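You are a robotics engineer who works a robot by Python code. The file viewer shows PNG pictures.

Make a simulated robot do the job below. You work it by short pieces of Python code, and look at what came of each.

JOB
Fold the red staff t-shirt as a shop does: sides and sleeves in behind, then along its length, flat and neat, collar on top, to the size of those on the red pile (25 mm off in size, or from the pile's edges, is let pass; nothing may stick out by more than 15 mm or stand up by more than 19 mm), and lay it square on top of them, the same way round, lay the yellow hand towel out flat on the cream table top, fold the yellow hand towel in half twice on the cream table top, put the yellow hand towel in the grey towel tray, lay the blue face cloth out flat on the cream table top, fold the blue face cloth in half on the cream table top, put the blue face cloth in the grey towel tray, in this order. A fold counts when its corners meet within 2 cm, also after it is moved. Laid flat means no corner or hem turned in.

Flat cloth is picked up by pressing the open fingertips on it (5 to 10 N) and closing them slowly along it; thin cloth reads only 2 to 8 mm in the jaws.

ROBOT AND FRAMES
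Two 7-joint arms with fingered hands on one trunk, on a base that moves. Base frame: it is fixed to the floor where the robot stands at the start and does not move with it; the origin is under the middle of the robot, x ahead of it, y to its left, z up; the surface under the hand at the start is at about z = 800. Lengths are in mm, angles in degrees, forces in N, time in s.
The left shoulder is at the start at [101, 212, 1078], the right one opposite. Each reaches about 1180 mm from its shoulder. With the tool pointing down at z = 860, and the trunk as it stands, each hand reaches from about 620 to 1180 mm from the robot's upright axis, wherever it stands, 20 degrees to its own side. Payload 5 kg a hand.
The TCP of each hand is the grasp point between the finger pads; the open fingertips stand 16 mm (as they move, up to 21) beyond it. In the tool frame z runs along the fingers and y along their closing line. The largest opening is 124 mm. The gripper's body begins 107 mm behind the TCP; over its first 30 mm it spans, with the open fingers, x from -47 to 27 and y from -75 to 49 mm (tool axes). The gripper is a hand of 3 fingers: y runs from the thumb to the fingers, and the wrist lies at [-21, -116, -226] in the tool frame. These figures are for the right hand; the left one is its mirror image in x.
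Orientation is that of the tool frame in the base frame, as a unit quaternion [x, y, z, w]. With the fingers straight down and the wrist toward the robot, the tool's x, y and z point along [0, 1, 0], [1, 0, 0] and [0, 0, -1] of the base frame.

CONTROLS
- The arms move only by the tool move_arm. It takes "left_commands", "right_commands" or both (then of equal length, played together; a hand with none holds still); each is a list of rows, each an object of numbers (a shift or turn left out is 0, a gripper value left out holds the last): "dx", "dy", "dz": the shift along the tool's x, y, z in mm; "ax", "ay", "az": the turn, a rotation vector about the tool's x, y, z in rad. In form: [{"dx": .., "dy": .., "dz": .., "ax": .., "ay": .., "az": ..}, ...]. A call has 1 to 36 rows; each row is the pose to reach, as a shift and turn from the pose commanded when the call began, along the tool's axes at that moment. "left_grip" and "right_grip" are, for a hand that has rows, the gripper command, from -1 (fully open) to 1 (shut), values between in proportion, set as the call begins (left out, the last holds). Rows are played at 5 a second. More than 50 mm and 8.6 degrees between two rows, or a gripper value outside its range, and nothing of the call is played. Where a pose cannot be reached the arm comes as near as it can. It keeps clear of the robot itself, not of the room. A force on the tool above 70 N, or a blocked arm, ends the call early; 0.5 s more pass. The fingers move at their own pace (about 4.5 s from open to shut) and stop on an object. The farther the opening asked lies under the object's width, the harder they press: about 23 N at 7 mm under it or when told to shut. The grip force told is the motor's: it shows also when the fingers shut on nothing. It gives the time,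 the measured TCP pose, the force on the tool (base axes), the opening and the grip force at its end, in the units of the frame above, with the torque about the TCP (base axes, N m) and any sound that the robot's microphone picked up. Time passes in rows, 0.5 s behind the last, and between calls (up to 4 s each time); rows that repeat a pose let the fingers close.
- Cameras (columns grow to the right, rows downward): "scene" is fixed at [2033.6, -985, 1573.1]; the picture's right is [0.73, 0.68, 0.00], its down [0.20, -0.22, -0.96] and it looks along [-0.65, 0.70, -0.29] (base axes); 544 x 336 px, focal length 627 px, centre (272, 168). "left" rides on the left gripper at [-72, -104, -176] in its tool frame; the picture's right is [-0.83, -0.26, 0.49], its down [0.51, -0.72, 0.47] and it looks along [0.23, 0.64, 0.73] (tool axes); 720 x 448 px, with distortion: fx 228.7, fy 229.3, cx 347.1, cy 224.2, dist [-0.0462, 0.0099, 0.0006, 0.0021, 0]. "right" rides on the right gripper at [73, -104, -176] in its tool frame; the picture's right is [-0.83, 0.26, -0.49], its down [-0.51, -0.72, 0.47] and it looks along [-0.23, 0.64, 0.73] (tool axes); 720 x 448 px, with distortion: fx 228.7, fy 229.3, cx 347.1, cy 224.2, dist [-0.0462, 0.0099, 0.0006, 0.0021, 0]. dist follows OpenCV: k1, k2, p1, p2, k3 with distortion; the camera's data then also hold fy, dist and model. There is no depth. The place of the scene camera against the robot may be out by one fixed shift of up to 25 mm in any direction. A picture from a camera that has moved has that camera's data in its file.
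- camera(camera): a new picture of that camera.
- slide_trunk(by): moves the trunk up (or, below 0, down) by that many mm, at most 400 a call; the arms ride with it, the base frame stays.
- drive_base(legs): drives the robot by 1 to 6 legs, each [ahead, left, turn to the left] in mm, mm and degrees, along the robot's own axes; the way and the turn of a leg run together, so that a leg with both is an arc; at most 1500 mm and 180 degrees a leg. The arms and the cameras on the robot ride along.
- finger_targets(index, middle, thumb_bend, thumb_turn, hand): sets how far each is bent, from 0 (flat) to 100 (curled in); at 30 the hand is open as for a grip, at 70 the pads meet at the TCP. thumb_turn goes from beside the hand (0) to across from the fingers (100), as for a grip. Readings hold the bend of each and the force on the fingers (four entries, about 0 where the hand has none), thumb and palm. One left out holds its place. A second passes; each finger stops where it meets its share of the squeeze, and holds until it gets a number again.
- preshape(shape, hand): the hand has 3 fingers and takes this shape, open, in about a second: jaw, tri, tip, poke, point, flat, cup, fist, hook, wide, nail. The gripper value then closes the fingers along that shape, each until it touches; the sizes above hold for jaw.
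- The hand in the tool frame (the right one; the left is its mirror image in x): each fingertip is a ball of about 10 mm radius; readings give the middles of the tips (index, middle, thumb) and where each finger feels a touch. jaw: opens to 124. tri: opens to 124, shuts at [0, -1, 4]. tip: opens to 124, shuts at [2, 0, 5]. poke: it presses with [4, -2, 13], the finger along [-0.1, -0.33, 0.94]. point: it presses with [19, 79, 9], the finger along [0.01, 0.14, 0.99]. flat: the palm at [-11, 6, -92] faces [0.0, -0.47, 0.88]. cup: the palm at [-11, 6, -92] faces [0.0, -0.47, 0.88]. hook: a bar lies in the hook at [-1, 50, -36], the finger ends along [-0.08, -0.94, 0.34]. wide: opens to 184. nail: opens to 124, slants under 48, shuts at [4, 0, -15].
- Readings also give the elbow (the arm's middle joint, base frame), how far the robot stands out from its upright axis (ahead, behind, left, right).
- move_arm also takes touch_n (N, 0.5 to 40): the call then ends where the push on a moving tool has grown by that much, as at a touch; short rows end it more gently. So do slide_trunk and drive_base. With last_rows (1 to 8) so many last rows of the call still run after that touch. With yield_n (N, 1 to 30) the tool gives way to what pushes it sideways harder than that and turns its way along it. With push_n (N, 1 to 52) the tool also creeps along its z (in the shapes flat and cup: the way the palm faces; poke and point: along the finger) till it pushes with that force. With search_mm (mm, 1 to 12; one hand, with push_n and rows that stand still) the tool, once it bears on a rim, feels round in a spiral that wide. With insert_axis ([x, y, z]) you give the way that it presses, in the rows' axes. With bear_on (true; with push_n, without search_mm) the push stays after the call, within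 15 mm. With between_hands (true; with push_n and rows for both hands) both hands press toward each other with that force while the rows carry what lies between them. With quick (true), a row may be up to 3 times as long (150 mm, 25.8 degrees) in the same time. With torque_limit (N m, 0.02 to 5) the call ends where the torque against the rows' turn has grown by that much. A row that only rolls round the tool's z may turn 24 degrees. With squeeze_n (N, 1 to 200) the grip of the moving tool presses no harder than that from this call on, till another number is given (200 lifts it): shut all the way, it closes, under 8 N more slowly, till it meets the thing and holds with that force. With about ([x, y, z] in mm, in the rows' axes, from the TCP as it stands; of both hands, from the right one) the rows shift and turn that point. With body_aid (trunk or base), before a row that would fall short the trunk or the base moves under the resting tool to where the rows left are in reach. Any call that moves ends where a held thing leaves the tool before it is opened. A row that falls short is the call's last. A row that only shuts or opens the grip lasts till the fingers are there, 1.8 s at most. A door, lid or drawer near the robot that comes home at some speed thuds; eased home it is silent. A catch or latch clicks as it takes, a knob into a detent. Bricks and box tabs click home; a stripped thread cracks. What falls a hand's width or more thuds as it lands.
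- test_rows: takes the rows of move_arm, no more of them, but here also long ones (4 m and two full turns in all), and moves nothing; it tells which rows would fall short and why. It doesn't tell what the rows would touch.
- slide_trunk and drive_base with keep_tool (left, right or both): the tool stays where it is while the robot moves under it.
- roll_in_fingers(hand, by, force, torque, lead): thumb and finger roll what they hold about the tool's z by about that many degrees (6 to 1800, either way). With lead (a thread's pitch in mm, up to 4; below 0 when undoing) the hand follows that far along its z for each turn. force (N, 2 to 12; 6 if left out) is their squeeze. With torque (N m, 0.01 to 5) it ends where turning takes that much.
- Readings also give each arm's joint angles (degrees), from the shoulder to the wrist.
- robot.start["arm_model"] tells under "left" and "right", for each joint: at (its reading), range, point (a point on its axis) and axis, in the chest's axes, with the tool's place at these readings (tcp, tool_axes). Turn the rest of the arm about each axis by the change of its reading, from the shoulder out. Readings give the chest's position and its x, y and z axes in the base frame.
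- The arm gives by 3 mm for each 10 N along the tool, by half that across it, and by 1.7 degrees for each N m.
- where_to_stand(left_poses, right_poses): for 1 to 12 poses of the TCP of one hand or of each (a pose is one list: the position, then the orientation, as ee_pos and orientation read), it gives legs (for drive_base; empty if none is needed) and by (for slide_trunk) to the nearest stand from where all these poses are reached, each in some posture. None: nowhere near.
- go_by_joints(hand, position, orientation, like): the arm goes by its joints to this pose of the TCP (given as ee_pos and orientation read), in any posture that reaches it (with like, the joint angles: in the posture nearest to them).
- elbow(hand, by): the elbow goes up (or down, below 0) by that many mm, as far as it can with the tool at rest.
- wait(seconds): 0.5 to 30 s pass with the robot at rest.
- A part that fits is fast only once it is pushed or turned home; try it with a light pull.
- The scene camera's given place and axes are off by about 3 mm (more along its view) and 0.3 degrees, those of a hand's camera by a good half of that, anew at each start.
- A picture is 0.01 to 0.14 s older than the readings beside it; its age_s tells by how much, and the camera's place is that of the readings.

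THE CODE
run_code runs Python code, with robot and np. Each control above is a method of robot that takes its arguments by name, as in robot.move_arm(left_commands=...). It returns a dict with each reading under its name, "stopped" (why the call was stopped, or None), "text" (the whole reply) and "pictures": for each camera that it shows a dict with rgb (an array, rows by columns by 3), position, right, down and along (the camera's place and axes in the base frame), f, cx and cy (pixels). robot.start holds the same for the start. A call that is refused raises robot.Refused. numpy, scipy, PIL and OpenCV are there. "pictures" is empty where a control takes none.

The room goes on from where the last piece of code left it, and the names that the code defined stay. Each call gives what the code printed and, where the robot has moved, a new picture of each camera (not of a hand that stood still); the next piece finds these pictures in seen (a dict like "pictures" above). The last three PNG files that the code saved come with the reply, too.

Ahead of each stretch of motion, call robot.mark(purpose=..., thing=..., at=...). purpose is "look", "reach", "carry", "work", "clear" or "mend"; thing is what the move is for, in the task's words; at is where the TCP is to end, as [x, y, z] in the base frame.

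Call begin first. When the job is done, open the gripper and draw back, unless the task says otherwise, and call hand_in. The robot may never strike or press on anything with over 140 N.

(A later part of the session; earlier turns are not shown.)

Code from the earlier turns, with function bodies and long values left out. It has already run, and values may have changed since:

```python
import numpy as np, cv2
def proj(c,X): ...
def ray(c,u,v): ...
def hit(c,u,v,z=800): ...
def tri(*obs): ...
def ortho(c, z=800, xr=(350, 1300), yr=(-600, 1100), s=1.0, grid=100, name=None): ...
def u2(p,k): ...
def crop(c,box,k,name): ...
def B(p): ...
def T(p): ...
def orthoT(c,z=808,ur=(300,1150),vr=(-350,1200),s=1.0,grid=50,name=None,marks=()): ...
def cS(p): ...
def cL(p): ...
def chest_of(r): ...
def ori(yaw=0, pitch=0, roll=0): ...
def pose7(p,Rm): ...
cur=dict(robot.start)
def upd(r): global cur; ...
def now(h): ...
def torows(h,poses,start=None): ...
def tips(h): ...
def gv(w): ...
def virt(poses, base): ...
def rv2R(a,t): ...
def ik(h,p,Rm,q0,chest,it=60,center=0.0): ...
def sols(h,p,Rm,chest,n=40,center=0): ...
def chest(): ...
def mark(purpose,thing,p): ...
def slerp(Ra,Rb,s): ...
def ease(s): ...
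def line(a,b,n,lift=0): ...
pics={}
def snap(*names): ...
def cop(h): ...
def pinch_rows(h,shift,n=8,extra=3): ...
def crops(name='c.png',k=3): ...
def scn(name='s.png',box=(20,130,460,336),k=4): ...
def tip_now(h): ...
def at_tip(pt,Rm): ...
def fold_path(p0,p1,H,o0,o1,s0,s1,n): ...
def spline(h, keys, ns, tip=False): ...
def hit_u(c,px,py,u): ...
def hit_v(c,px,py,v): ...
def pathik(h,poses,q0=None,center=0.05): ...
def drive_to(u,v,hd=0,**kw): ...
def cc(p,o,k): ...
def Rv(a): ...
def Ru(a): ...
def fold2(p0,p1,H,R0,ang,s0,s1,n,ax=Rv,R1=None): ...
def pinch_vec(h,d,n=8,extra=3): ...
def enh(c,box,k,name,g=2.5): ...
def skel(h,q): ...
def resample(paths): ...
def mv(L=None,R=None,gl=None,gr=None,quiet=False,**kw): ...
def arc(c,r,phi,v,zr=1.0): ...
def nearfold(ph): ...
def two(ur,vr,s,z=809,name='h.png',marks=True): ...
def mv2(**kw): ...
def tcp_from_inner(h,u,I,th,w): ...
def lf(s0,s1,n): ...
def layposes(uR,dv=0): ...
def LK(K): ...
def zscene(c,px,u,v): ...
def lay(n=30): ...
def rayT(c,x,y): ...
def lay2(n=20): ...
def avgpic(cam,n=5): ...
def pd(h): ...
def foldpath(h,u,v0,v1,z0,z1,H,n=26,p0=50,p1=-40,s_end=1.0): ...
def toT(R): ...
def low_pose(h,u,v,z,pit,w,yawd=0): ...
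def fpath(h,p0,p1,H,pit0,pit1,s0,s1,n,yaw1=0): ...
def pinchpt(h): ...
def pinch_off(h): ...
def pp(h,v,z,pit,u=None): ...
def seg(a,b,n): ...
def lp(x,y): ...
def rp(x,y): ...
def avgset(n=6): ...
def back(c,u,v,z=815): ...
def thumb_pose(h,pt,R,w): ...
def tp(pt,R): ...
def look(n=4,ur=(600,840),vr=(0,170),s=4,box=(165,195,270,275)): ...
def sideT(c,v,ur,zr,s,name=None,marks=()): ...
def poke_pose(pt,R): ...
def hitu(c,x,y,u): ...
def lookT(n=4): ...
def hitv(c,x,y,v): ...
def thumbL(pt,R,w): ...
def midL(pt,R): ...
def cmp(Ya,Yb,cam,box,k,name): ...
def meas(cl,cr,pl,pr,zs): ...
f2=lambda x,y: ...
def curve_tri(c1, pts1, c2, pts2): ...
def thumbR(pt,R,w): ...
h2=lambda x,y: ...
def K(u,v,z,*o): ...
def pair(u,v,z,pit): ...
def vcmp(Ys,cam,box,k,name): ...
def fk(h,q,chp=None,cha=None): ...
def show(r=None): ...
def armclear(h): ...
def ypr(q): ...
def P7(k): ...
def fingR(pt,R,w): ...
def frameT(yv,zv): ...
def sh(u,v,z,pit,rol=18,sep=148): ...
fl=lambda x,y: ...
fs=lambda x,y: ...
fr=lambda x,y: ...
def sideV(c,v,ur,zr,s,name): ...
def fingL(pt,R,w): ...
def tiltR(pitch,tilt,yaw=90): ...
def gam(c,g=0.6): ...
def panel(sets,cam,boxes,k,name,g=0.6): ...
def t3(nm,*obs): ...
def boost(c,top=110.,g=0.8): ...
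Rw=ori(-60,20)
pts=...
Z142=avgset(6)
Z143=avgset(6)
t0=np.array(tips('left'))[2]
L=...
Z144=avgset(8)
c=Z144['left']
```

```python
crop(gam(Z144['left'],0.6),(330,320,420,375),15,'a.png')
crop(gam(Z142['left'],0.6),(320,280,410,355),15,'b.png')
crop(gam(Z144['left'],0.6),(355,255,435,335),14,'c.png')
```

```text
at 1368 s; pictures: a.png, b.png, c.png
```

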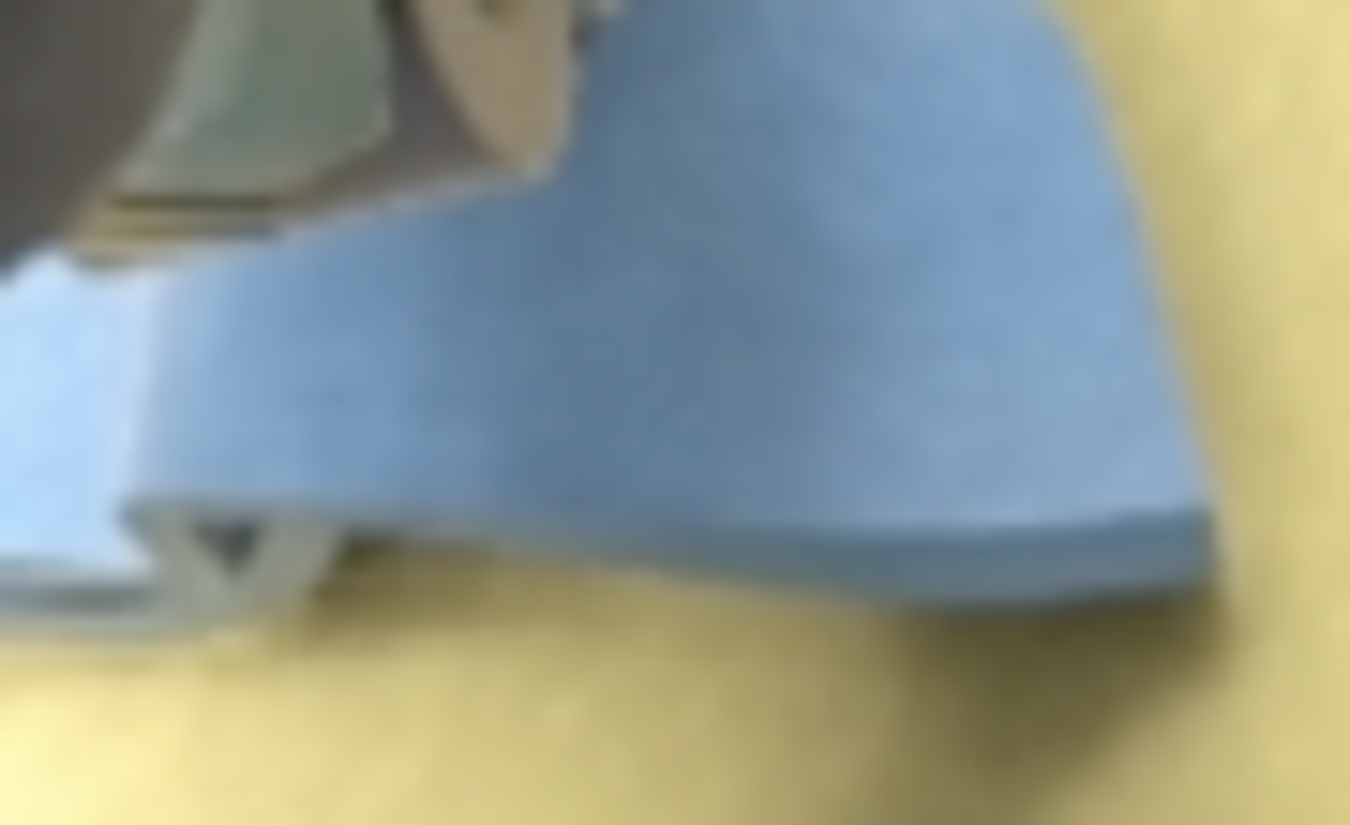

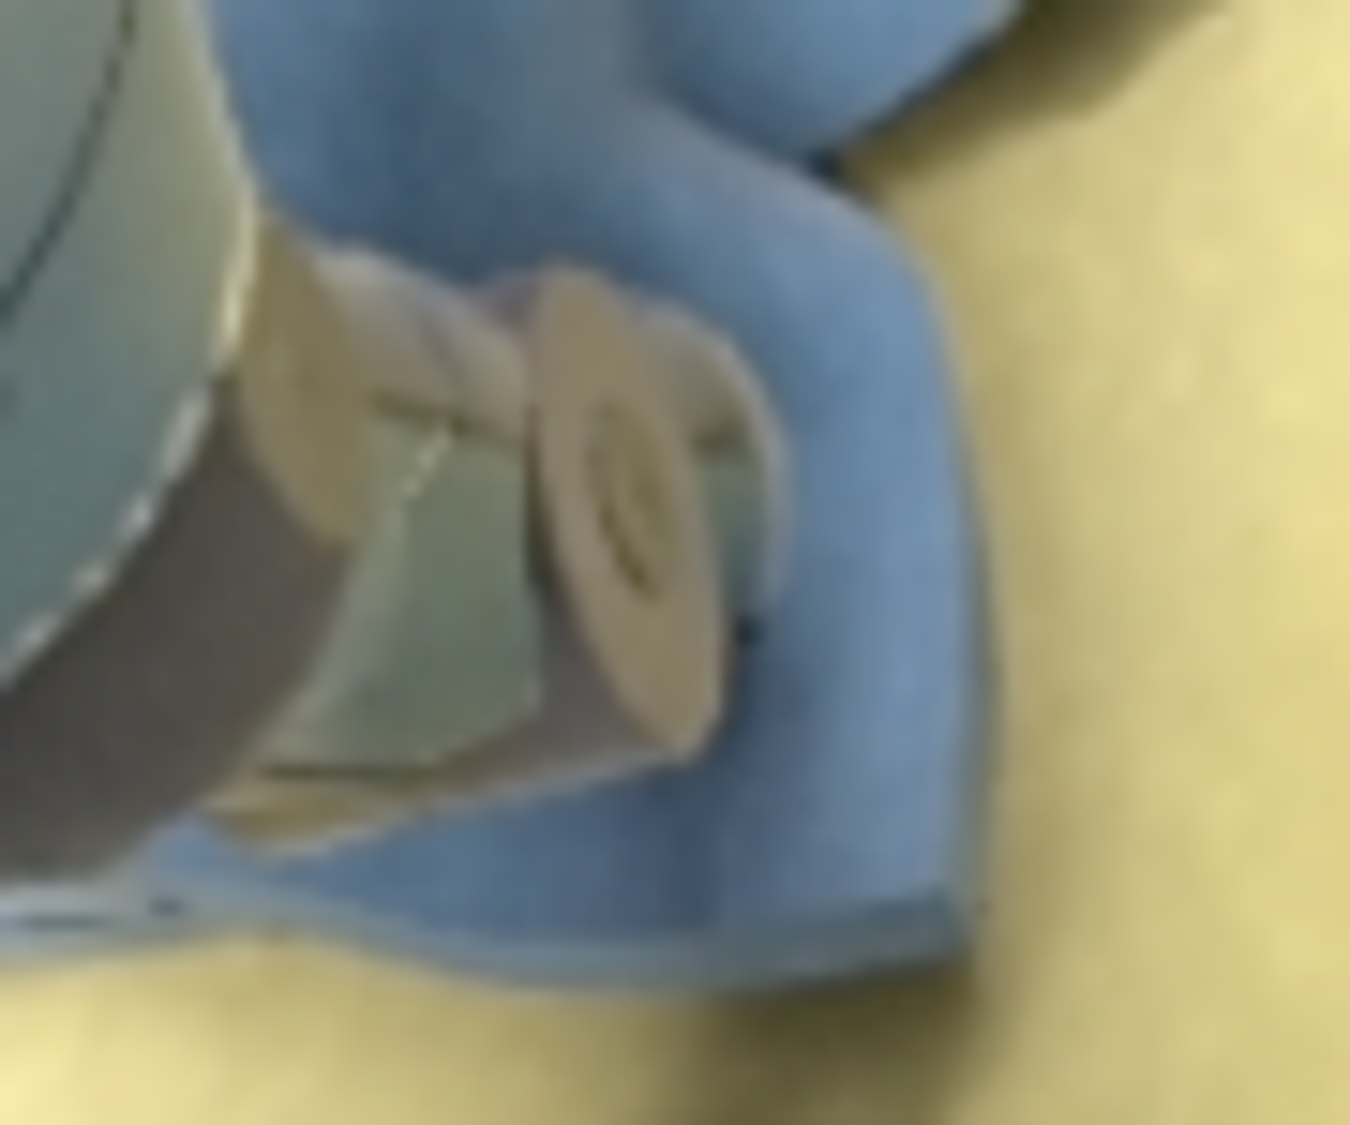

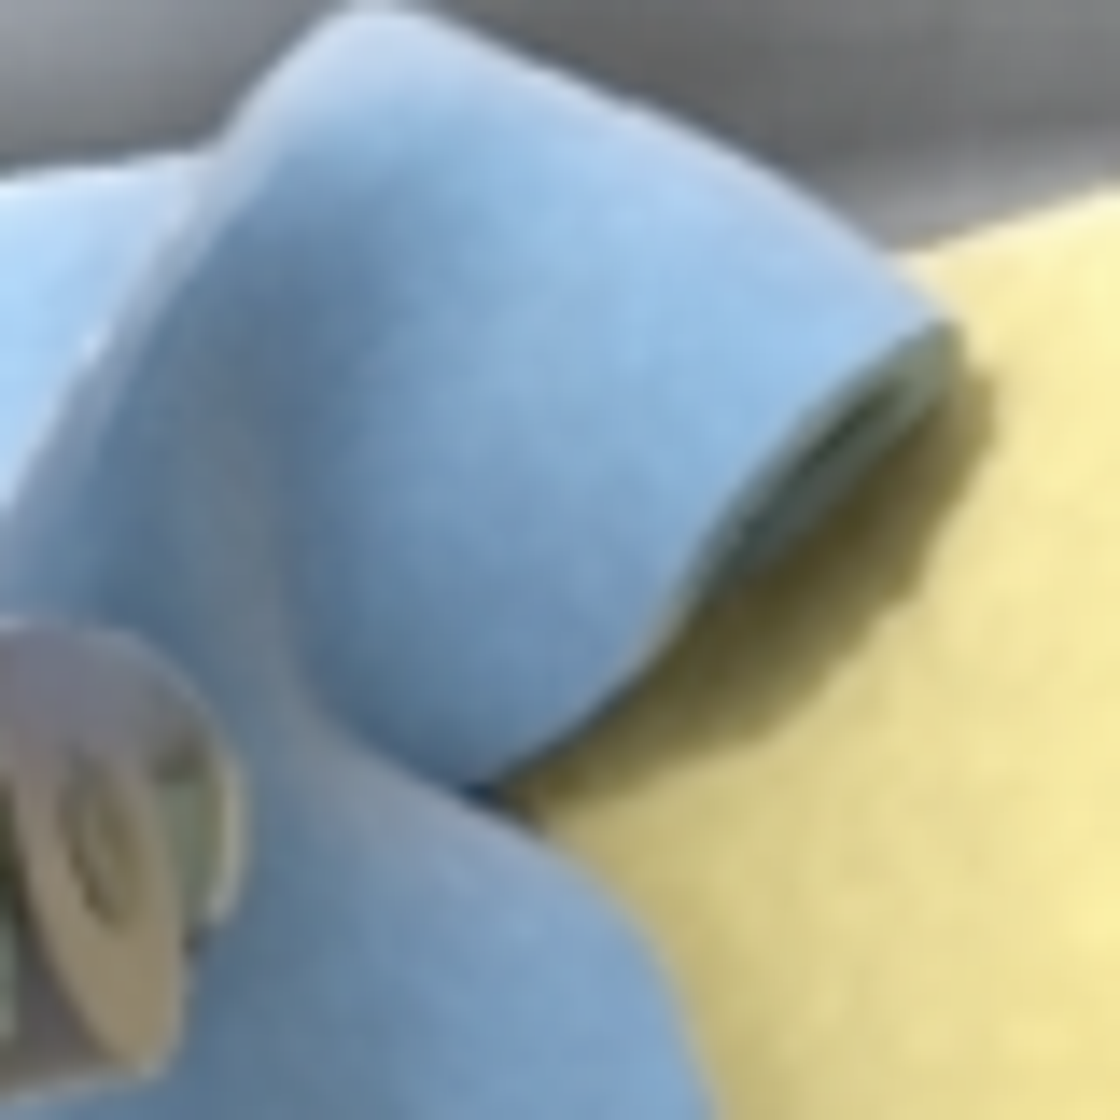

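```python
Rw=ori(-60,29)
pts=[(832,955,877),(815,958,874),(801,960,865),(797,961,855),(798,961,848),(805,961,847),(813,961,847),(821,960,847),(829,960,847.5),(836,960,848)]
L=[thumbL(np.array(q,float),ori(-60,min(29,25+i)),50) for i,q in enumerate(pts)]
assert robot.test_rows(left_commands=torows('left',L))['text'].startswith('every')
mark('mend','blue face cloth',L[-1][0])
mv(L=L,touch_n=2.5)
print(np.round(tips('left'),1)); print(armclear('left'))
Z145=avgset(8); pics.update(Z145)
crop(gam(Z145['left'],0.7),(290,240,450,390),8,'b.png')
crop(Z145['scene'],(330,120,460,205),9,'c.png')
```

```text
t 1372.4 stopped: None
  left [850.1 934.1 869.2] F [-0.1, 0.0, -1.4] w 51.5 g 0.0 q [56, 53, -39, 48, 134, -66, -94] elb [ 347. 1029. 1124.]
  right [ 543.2 -183.   980.3] F [0.0, -0.3, 0.6] w 58.0 g 0.1 q [44, 77, -42, 68, 153, -78, -102] elb [  83. -204. 1241.]
[[858.1 900.7 881.7]
 [879.4 912.8 882.2]
 [835.1 960.4 849.2]]
[([347.0, 1028.0], 1063), ([493.0, 1063.0], 1012), ([576.0, 1082.0], 989), ([647.0, 1099.0], 977), ([764.0, 1126.0], 956)]
at 1372 s; pictures: scene, left, b.png, c.png
```

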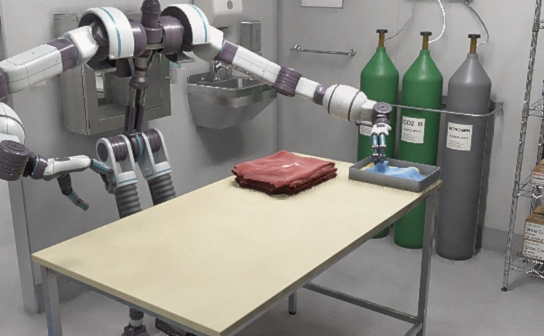

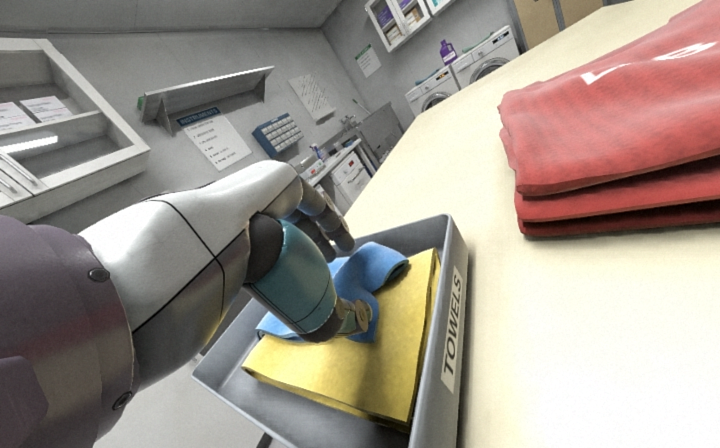

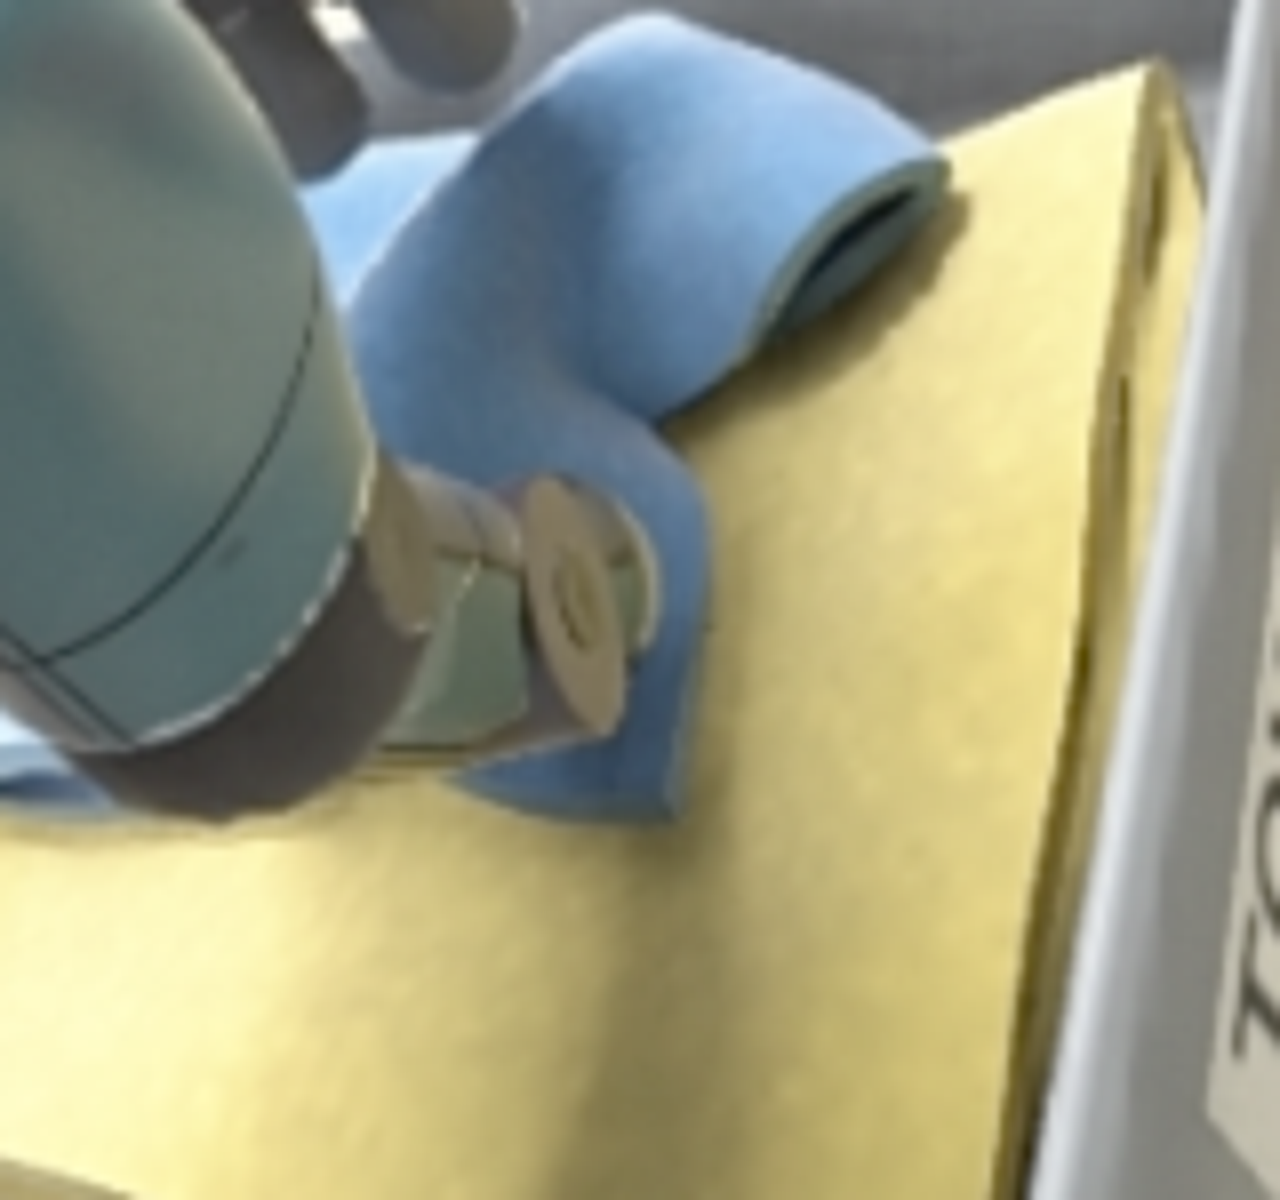

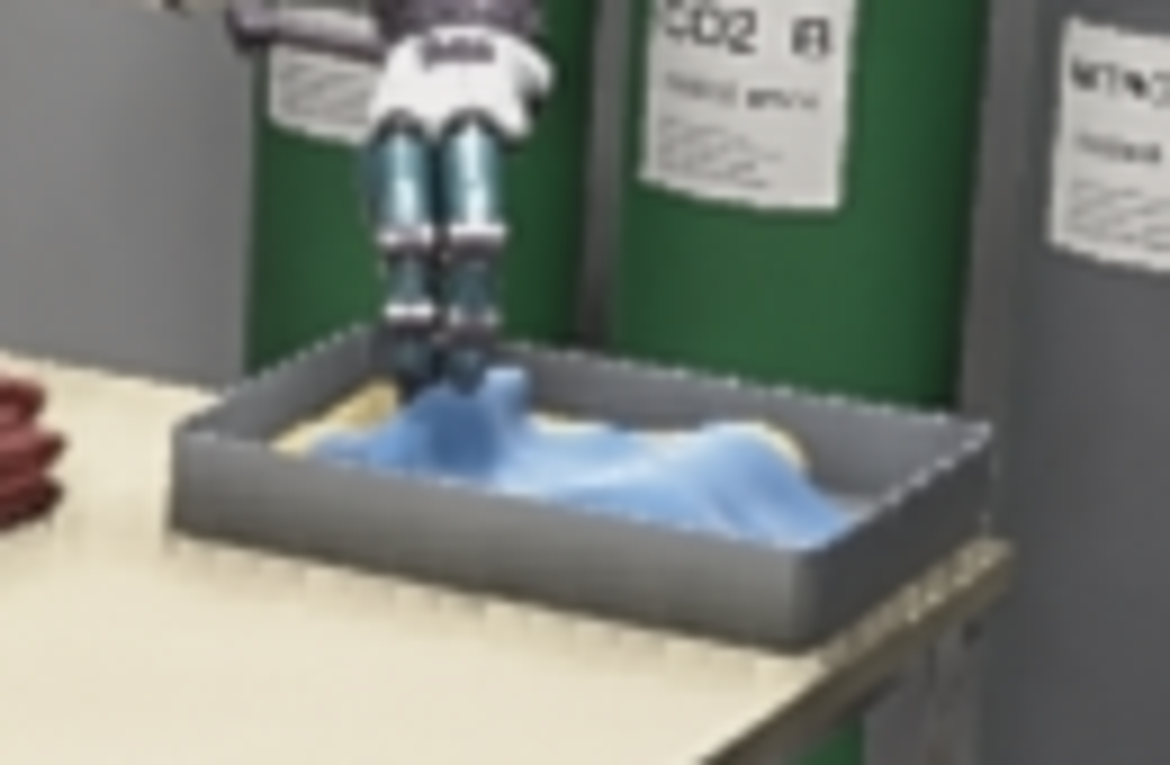

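```python
pts=[(835,961,857),(836,966,866),(840,978,870),(846,992,868),(851,1000,861),(853,1003,853)]
L=[thumbL(np.array(q,float),ori(-60-2*i,29),50) for i,q in enumerate(pts)]
t=robot.test_rows(left_commands=torows('left',L+[thumbL(np.array([853,1000,844.]),ori(-70,29),50)]))['text']; print(t[:200])
if t.startswith('every'):
    mv(L=L,touch_n=2.5)
    print(np.round(tips('left'),1)); print(armclear('left'))
    Z146=avgset(8); pics.update(Z146)
    print(T(np.array(Z146['left']['position'])).round(0))
    crop(gam(Z146['left'],0.7),(310,220,470,360),8,'b.png')
```

```text
left hand would fall short: row 6, 7 (row 6: the arm is stretched; short by 7.0 mm and 2.0 degrees; the last pose is in reach with the trunk moved by -150.0 mm; with body_aid the robot looks for a pla
at 1372 s; pictures: scene
```

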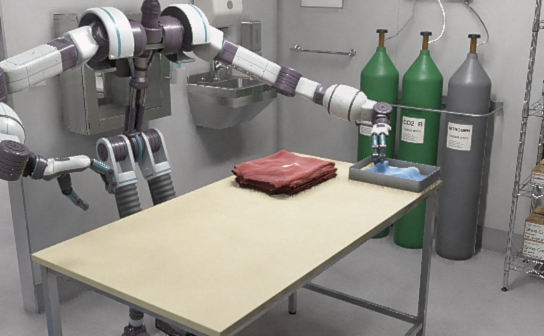

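```python
Rw=ori(-58,29)
L=[thumbL(np.array(q,float),Rw,50) for i,q in enumerate(pts)]
t=robot.test_rows(left_commands=torows('left',L+[thumbL(np.array([853,1000,844.]),Rw,50)]))['text']; print(t[:200])
if t.startswith('every'):
    mv(L=L,touch_n=2.5)
    print(np.round(tips('left'),1)); print(armclear('left'))
    Z146=avgset(8); pics.update(Z146)
    print(T(np.array(Z146['left']['position'])).round(0))
    crop(gam(Z146['left'],0.7),(310,220,470,360),8,'b.png')
```

```text
every row is in reach
left fingertips at the last pose, as now bent (base frame): [[754.0, 1045.0, 878.0], [773.0, 1061.0, 878.0], [721.0, 1100.0, 846.0]]
t 1375.7 stopped: None
  left [868.8 977.7 874.7] F [-0.2, -0.2, -1.6] w 51.5 g 0.0 q [61, 50, -38, 35, 131, -72, -97] elb [ 380. 1007. 1134.]
  right [ 543.5 -183.2  980.9] F [0.1, -0.5, 0.8] w 58.0 g 0.1 q [44, 77, -42, 68, 153, -78, -102] elb [  82. -204. 1241.]
[[ 877.9  944.6  887.2]
 [ 898.8  957.4  887.7]
 [ 853.  1003.4  854.7]]
[([380.0, 1007.0], 1074), ([519.0, 1064.0], 1021), ([598.0, 1096.0], 997), ([665.0, 1123.0], 984), ([776.0, 1168.0], 961)]
[ 714. 1090.  979.]
at 1376 s; pictures: scene, left, b.png
```

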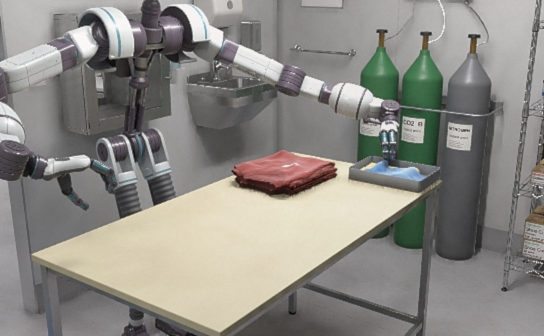

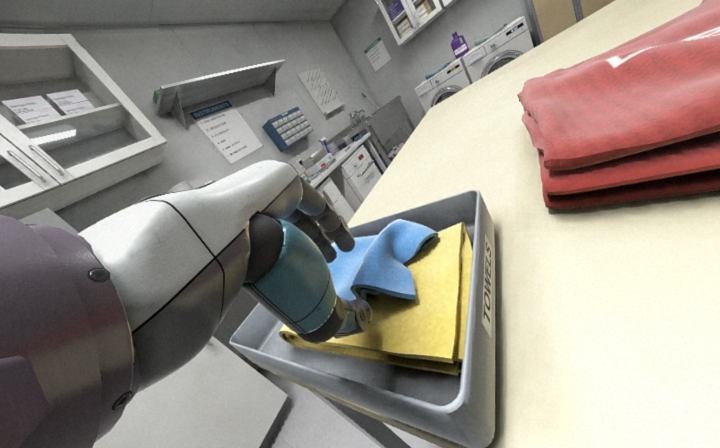

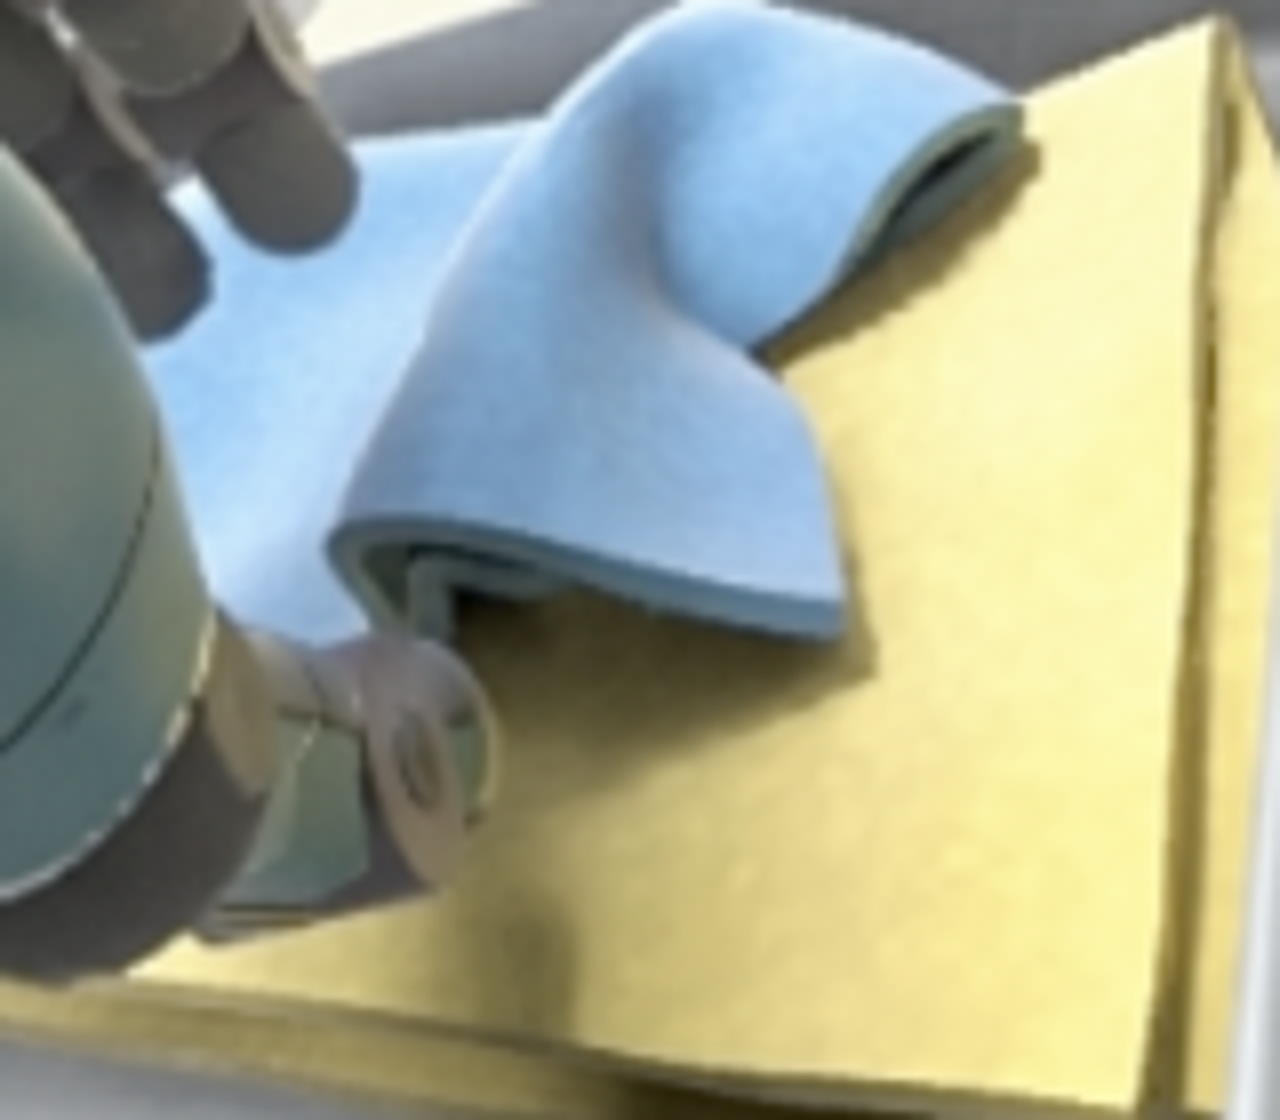

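```python
c=Z146['left']
sideT(gam(c,0.6),974,(790,920),(815,885),10,name='a.png')
for z in (833,838,843,848): print(z,T(hit(c,378.8,293.8,z)).round(1),T(hit(c,363.8,290,z)).round(1),T(hit(c,415.4,297.5,z)).round(1))
print('shadow tip',T(hit(c,419,304.5,830)).round(1))
crop(gam(c,0.55),(440,330,480,385),18,'c.png')
```

```text
833 [861.8 969.  833. ] [884.6 963.6 833. ] [819.9 973.5 833. ]
838 [856.7 973.1 838. ] [878.8 967.9 838. ] [816.3 977.5 838. ]
843 [851.7 977.2 843. ] [873.  972.2 843. ] [812.7 981.4 843. ]
848 [846.6 981.3 848. ] [867.1 976.5 848. ] [809.1 985.4 848. ]
shadow tip [816.6 978.4 830. ]
at 1376 s; pictures: a.png, c.png
```

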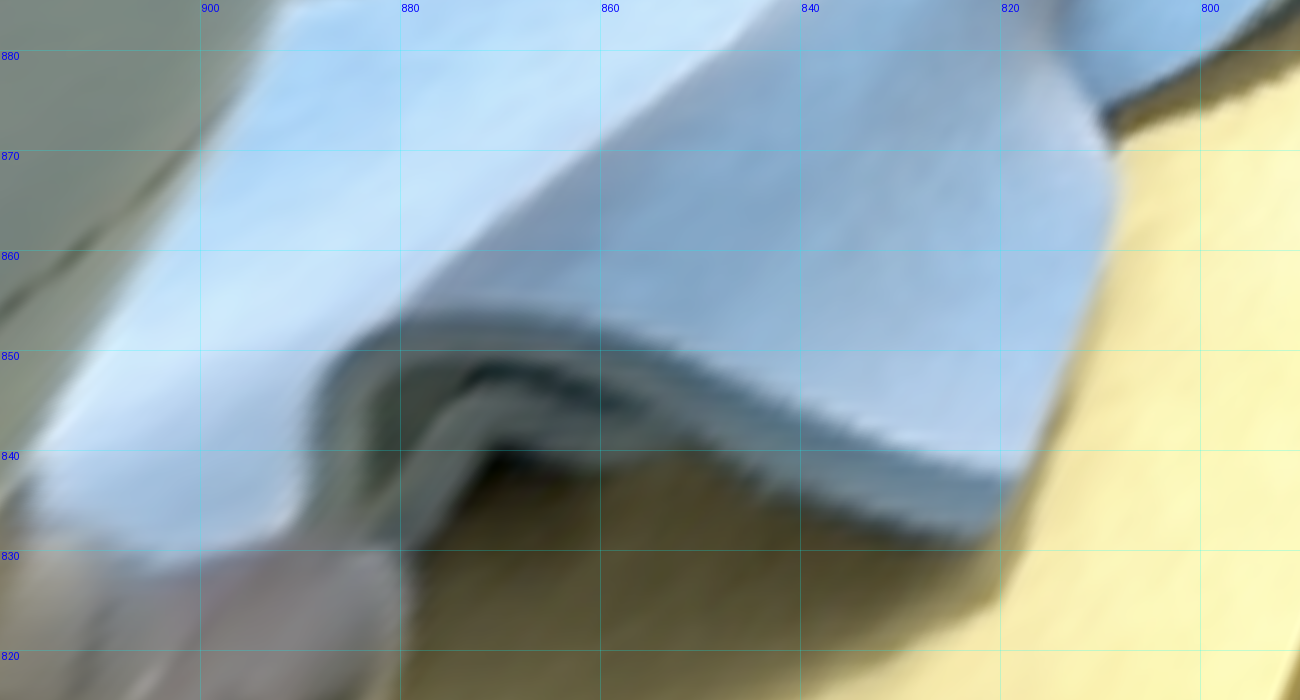

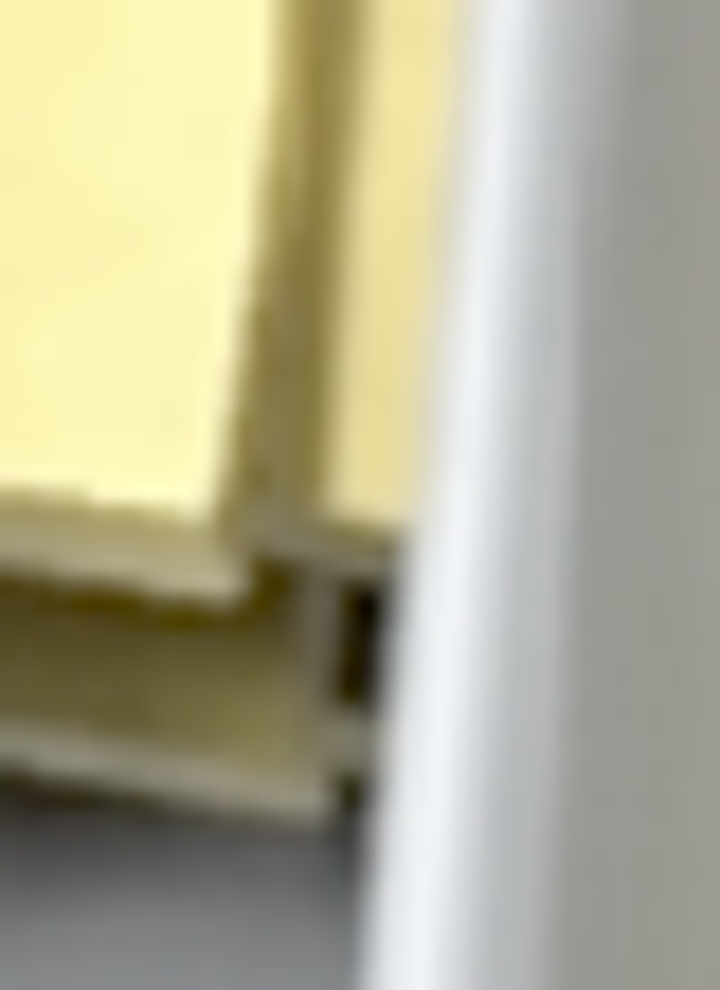

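```python
pts=[(851,1002,847),(850,998,842),(850,991,841),(850,984,841),(851,978,842),(851,972,843.5),(852,966,845),(852,961,845.5)]
L=[thumbL(np.array(q,float),Rw,50) for q in pts]
mv(L=L,touch_n=2.5)
print(np.round(tips('left'),1))
Z147=avgset(8); pics.update(Z147)
crop(gam(Z147['left'],0.7),(290,230,450,380),8,'b.png')
```

```text
t 1378.0 stopped: None
  left [868.1 936.9 867.4] F [0.0, -0.1, -1.7] w 51.5 g 0.0 q [58, 51, -39, 44, 132, -65, -93] elb [ 361. 1017. 1123.]
  right [ 543.3 -183.1  980.7] F [0.0, -0.2, 0.6] w 58.0 g 0.2 q [44, 78, -42, 68, 153, -78, -102] elb [  82. -204. 1241.]
[[877.2 903.7 879.8]
 [898.1 916.5 880.3]
 [852.2 962.7 847.5]]
at 1378 s; pictures: scene, left, b.png
```

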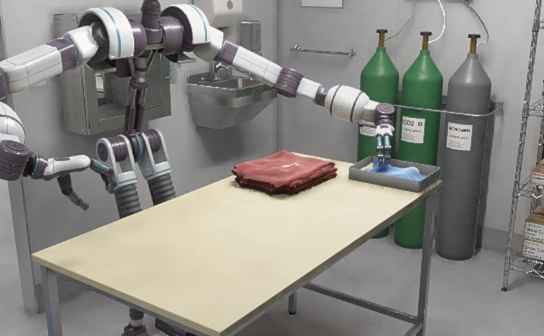

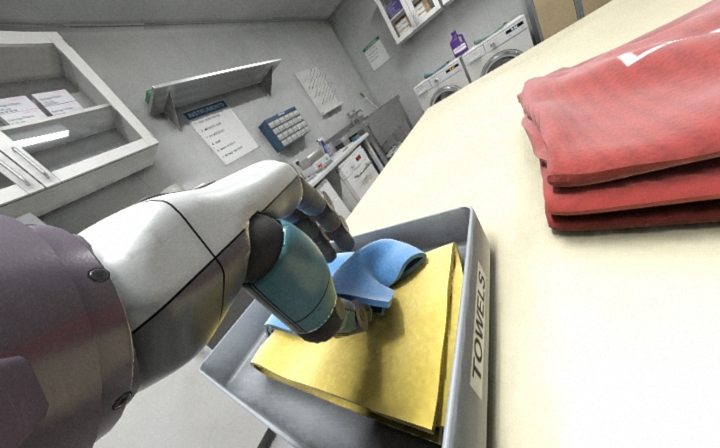

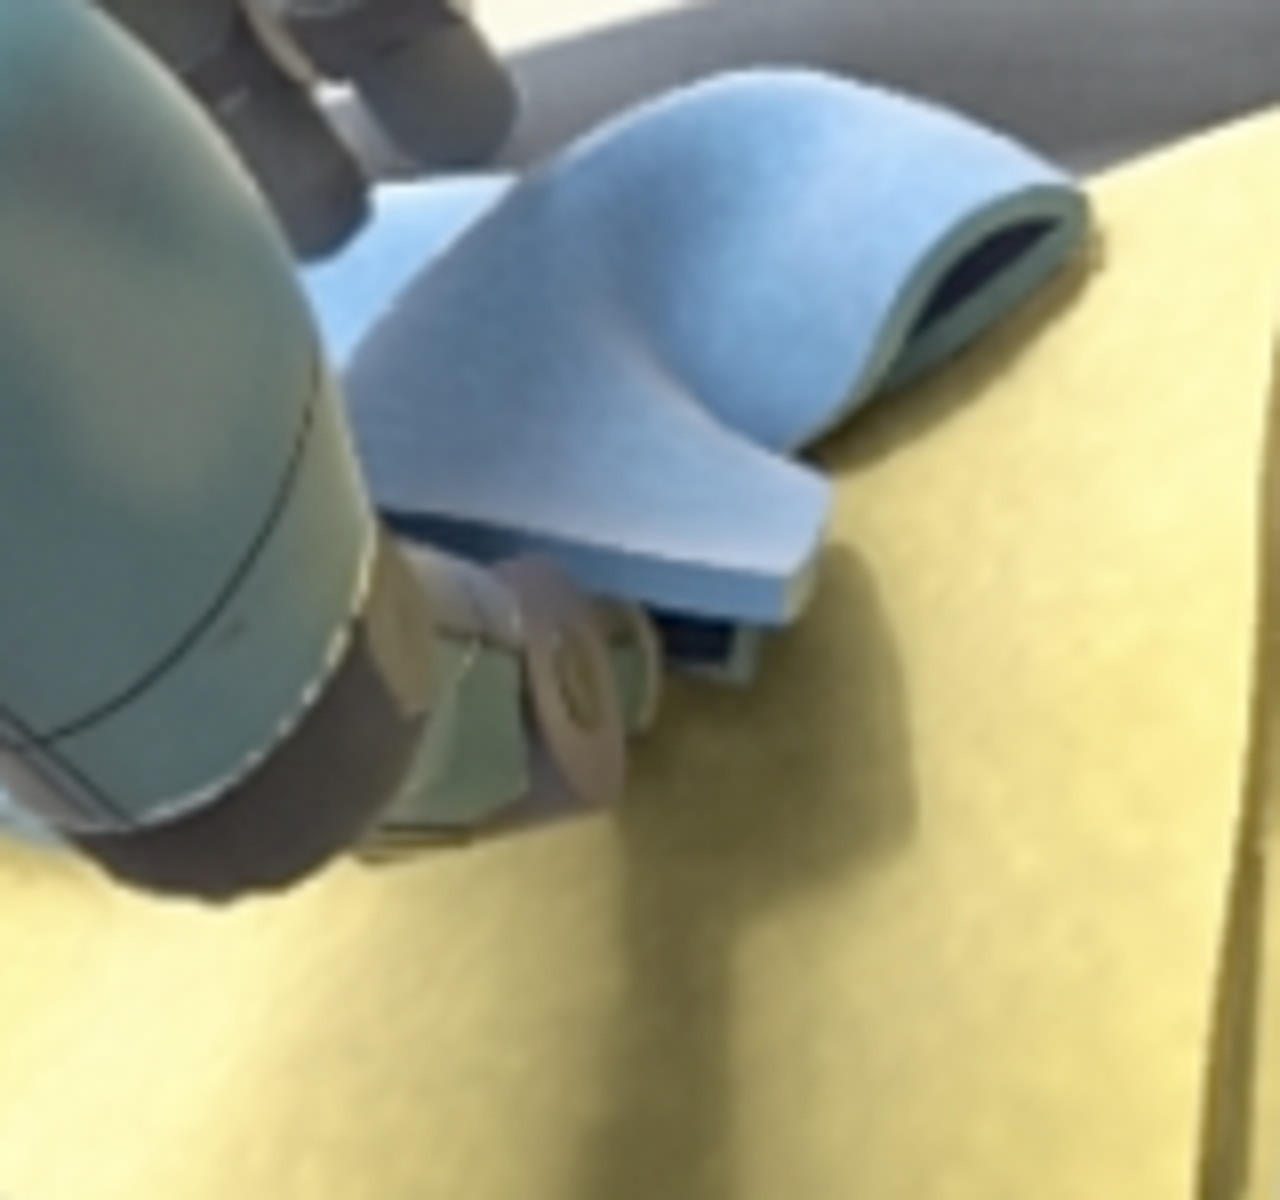

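```python
c=Z147['left']
for z in (828,831,834,838): print(z,T(hit(c,383.6,314.6,z)).round(1),T(hit(c,373,313,z)).round(1),T(hit(c,384.5,308.5,z)).round(1))
print(back(c,852.2,962.7,847.5), back(c,852.2,962.7,832))
crop(gam(c,0.45),(355,290,405,330),24,'b.png')
```

```text
828 [843.4 952.6 828. ] [855.8 951.7 828. ] [845.1 946.4 828. ]
831 [840.7 954.6 831. ] [852.8 953.7 831. ] [842.3 948.5 831. ]
834 [838.  956.6 834. ] [849.9 955.7 834. ] [839.6 950.6 834. ]
838 [834.4 959.3 838. ] [845.9 958.4 838. ] [836.  953.5 838. ]
[359.48644392 309.99053679] [369.10431886 321.22731302]
at 1378 s; pictures: b.png
```

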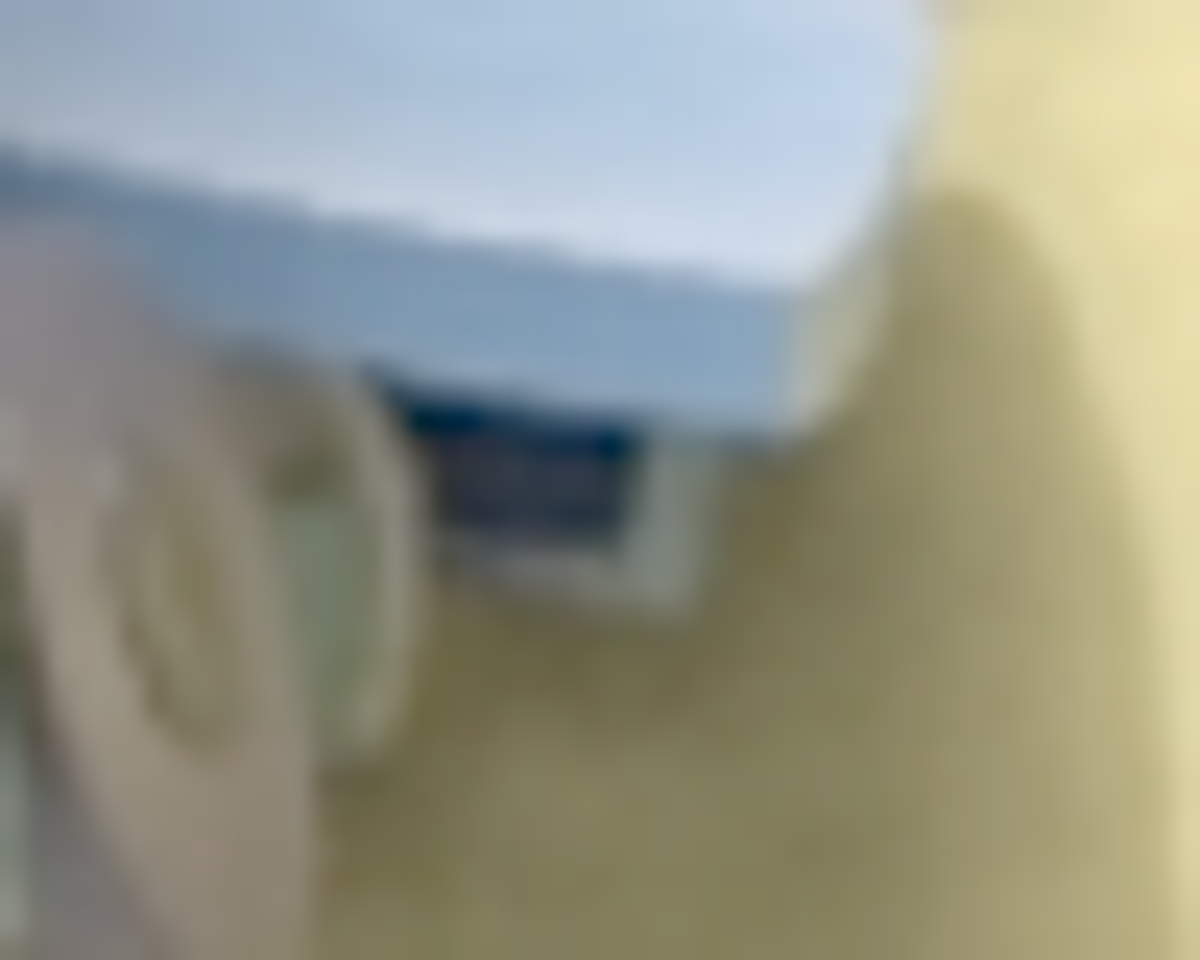

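```python
pts=[(850,960,848),(849,955,849),(849,949,849),(849,944,848.5),(849,942,848)]
mv(L=[thumbL(np.array(q,float),Rw,50) for q in pts],touch_n=2.5)
print(np.round(tips('left'),1))
Z148=avgset(6)
mv(L=[thumbL(np.array([849,942,z],float),Rw,50) for z in (846,844,842,840,838,836,834)],touch_n=1.3)
print(np.round(tips('left'),1), cur.get('left_finger forces'))
Z149=avgset(6); pics.update(Z149)
crop(gam(Z148['left'],0.6),(310,250,430,360),10,'a.png')
crop(gam(Z149['left'],0.6),(310,250,430,360),10,'b.png')
```

```text
t 1379.5 stopped: None
  left [865.5 916.8 869.6] F [0.0, -0.1, -1.8] w 51.5 g 0.2 q [55, 52, -38, 50, 132, -62, -91] elb [ 349. 1023. 1118.]
  right [ 543.4 -183.1  980.8] F [-0.1, -0.3, 0.7] w 58.0 g 0.0 q [44, 78, -42, 68, 153, -78, -102] elb [  82. -204. 1241.]
[[874.9 883.8 882.3]
 [895.7 896.9 882.8]
 [849.6 942.3 849.4]]
t 1381.4 stopped: None
  left [864.7 917.6 855.6] F [0.1, 0.2, -1.2] w 51.5 g 0.0 q [55, 51, -38, 48, 132, -63, -93] elb [ 352. 1017. 1112.]
  right [ 543.4 -183.2  980.8] F [-0.1, -0.3, 0.4] w 58.0 g 0.1 q [44, 78, -42, 68, 153, -78, -102] elb [  82. -204. 1241.]
[[873.7 884.4 868.2]
 [894.6 897.2 868.9]
 [849.1 943.3 835.5]] [0.1, 0.0, 0.0, 0.0, 0.0, 0.0]
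at 1381 s; pictures: scene, left, a.png, b.png
```

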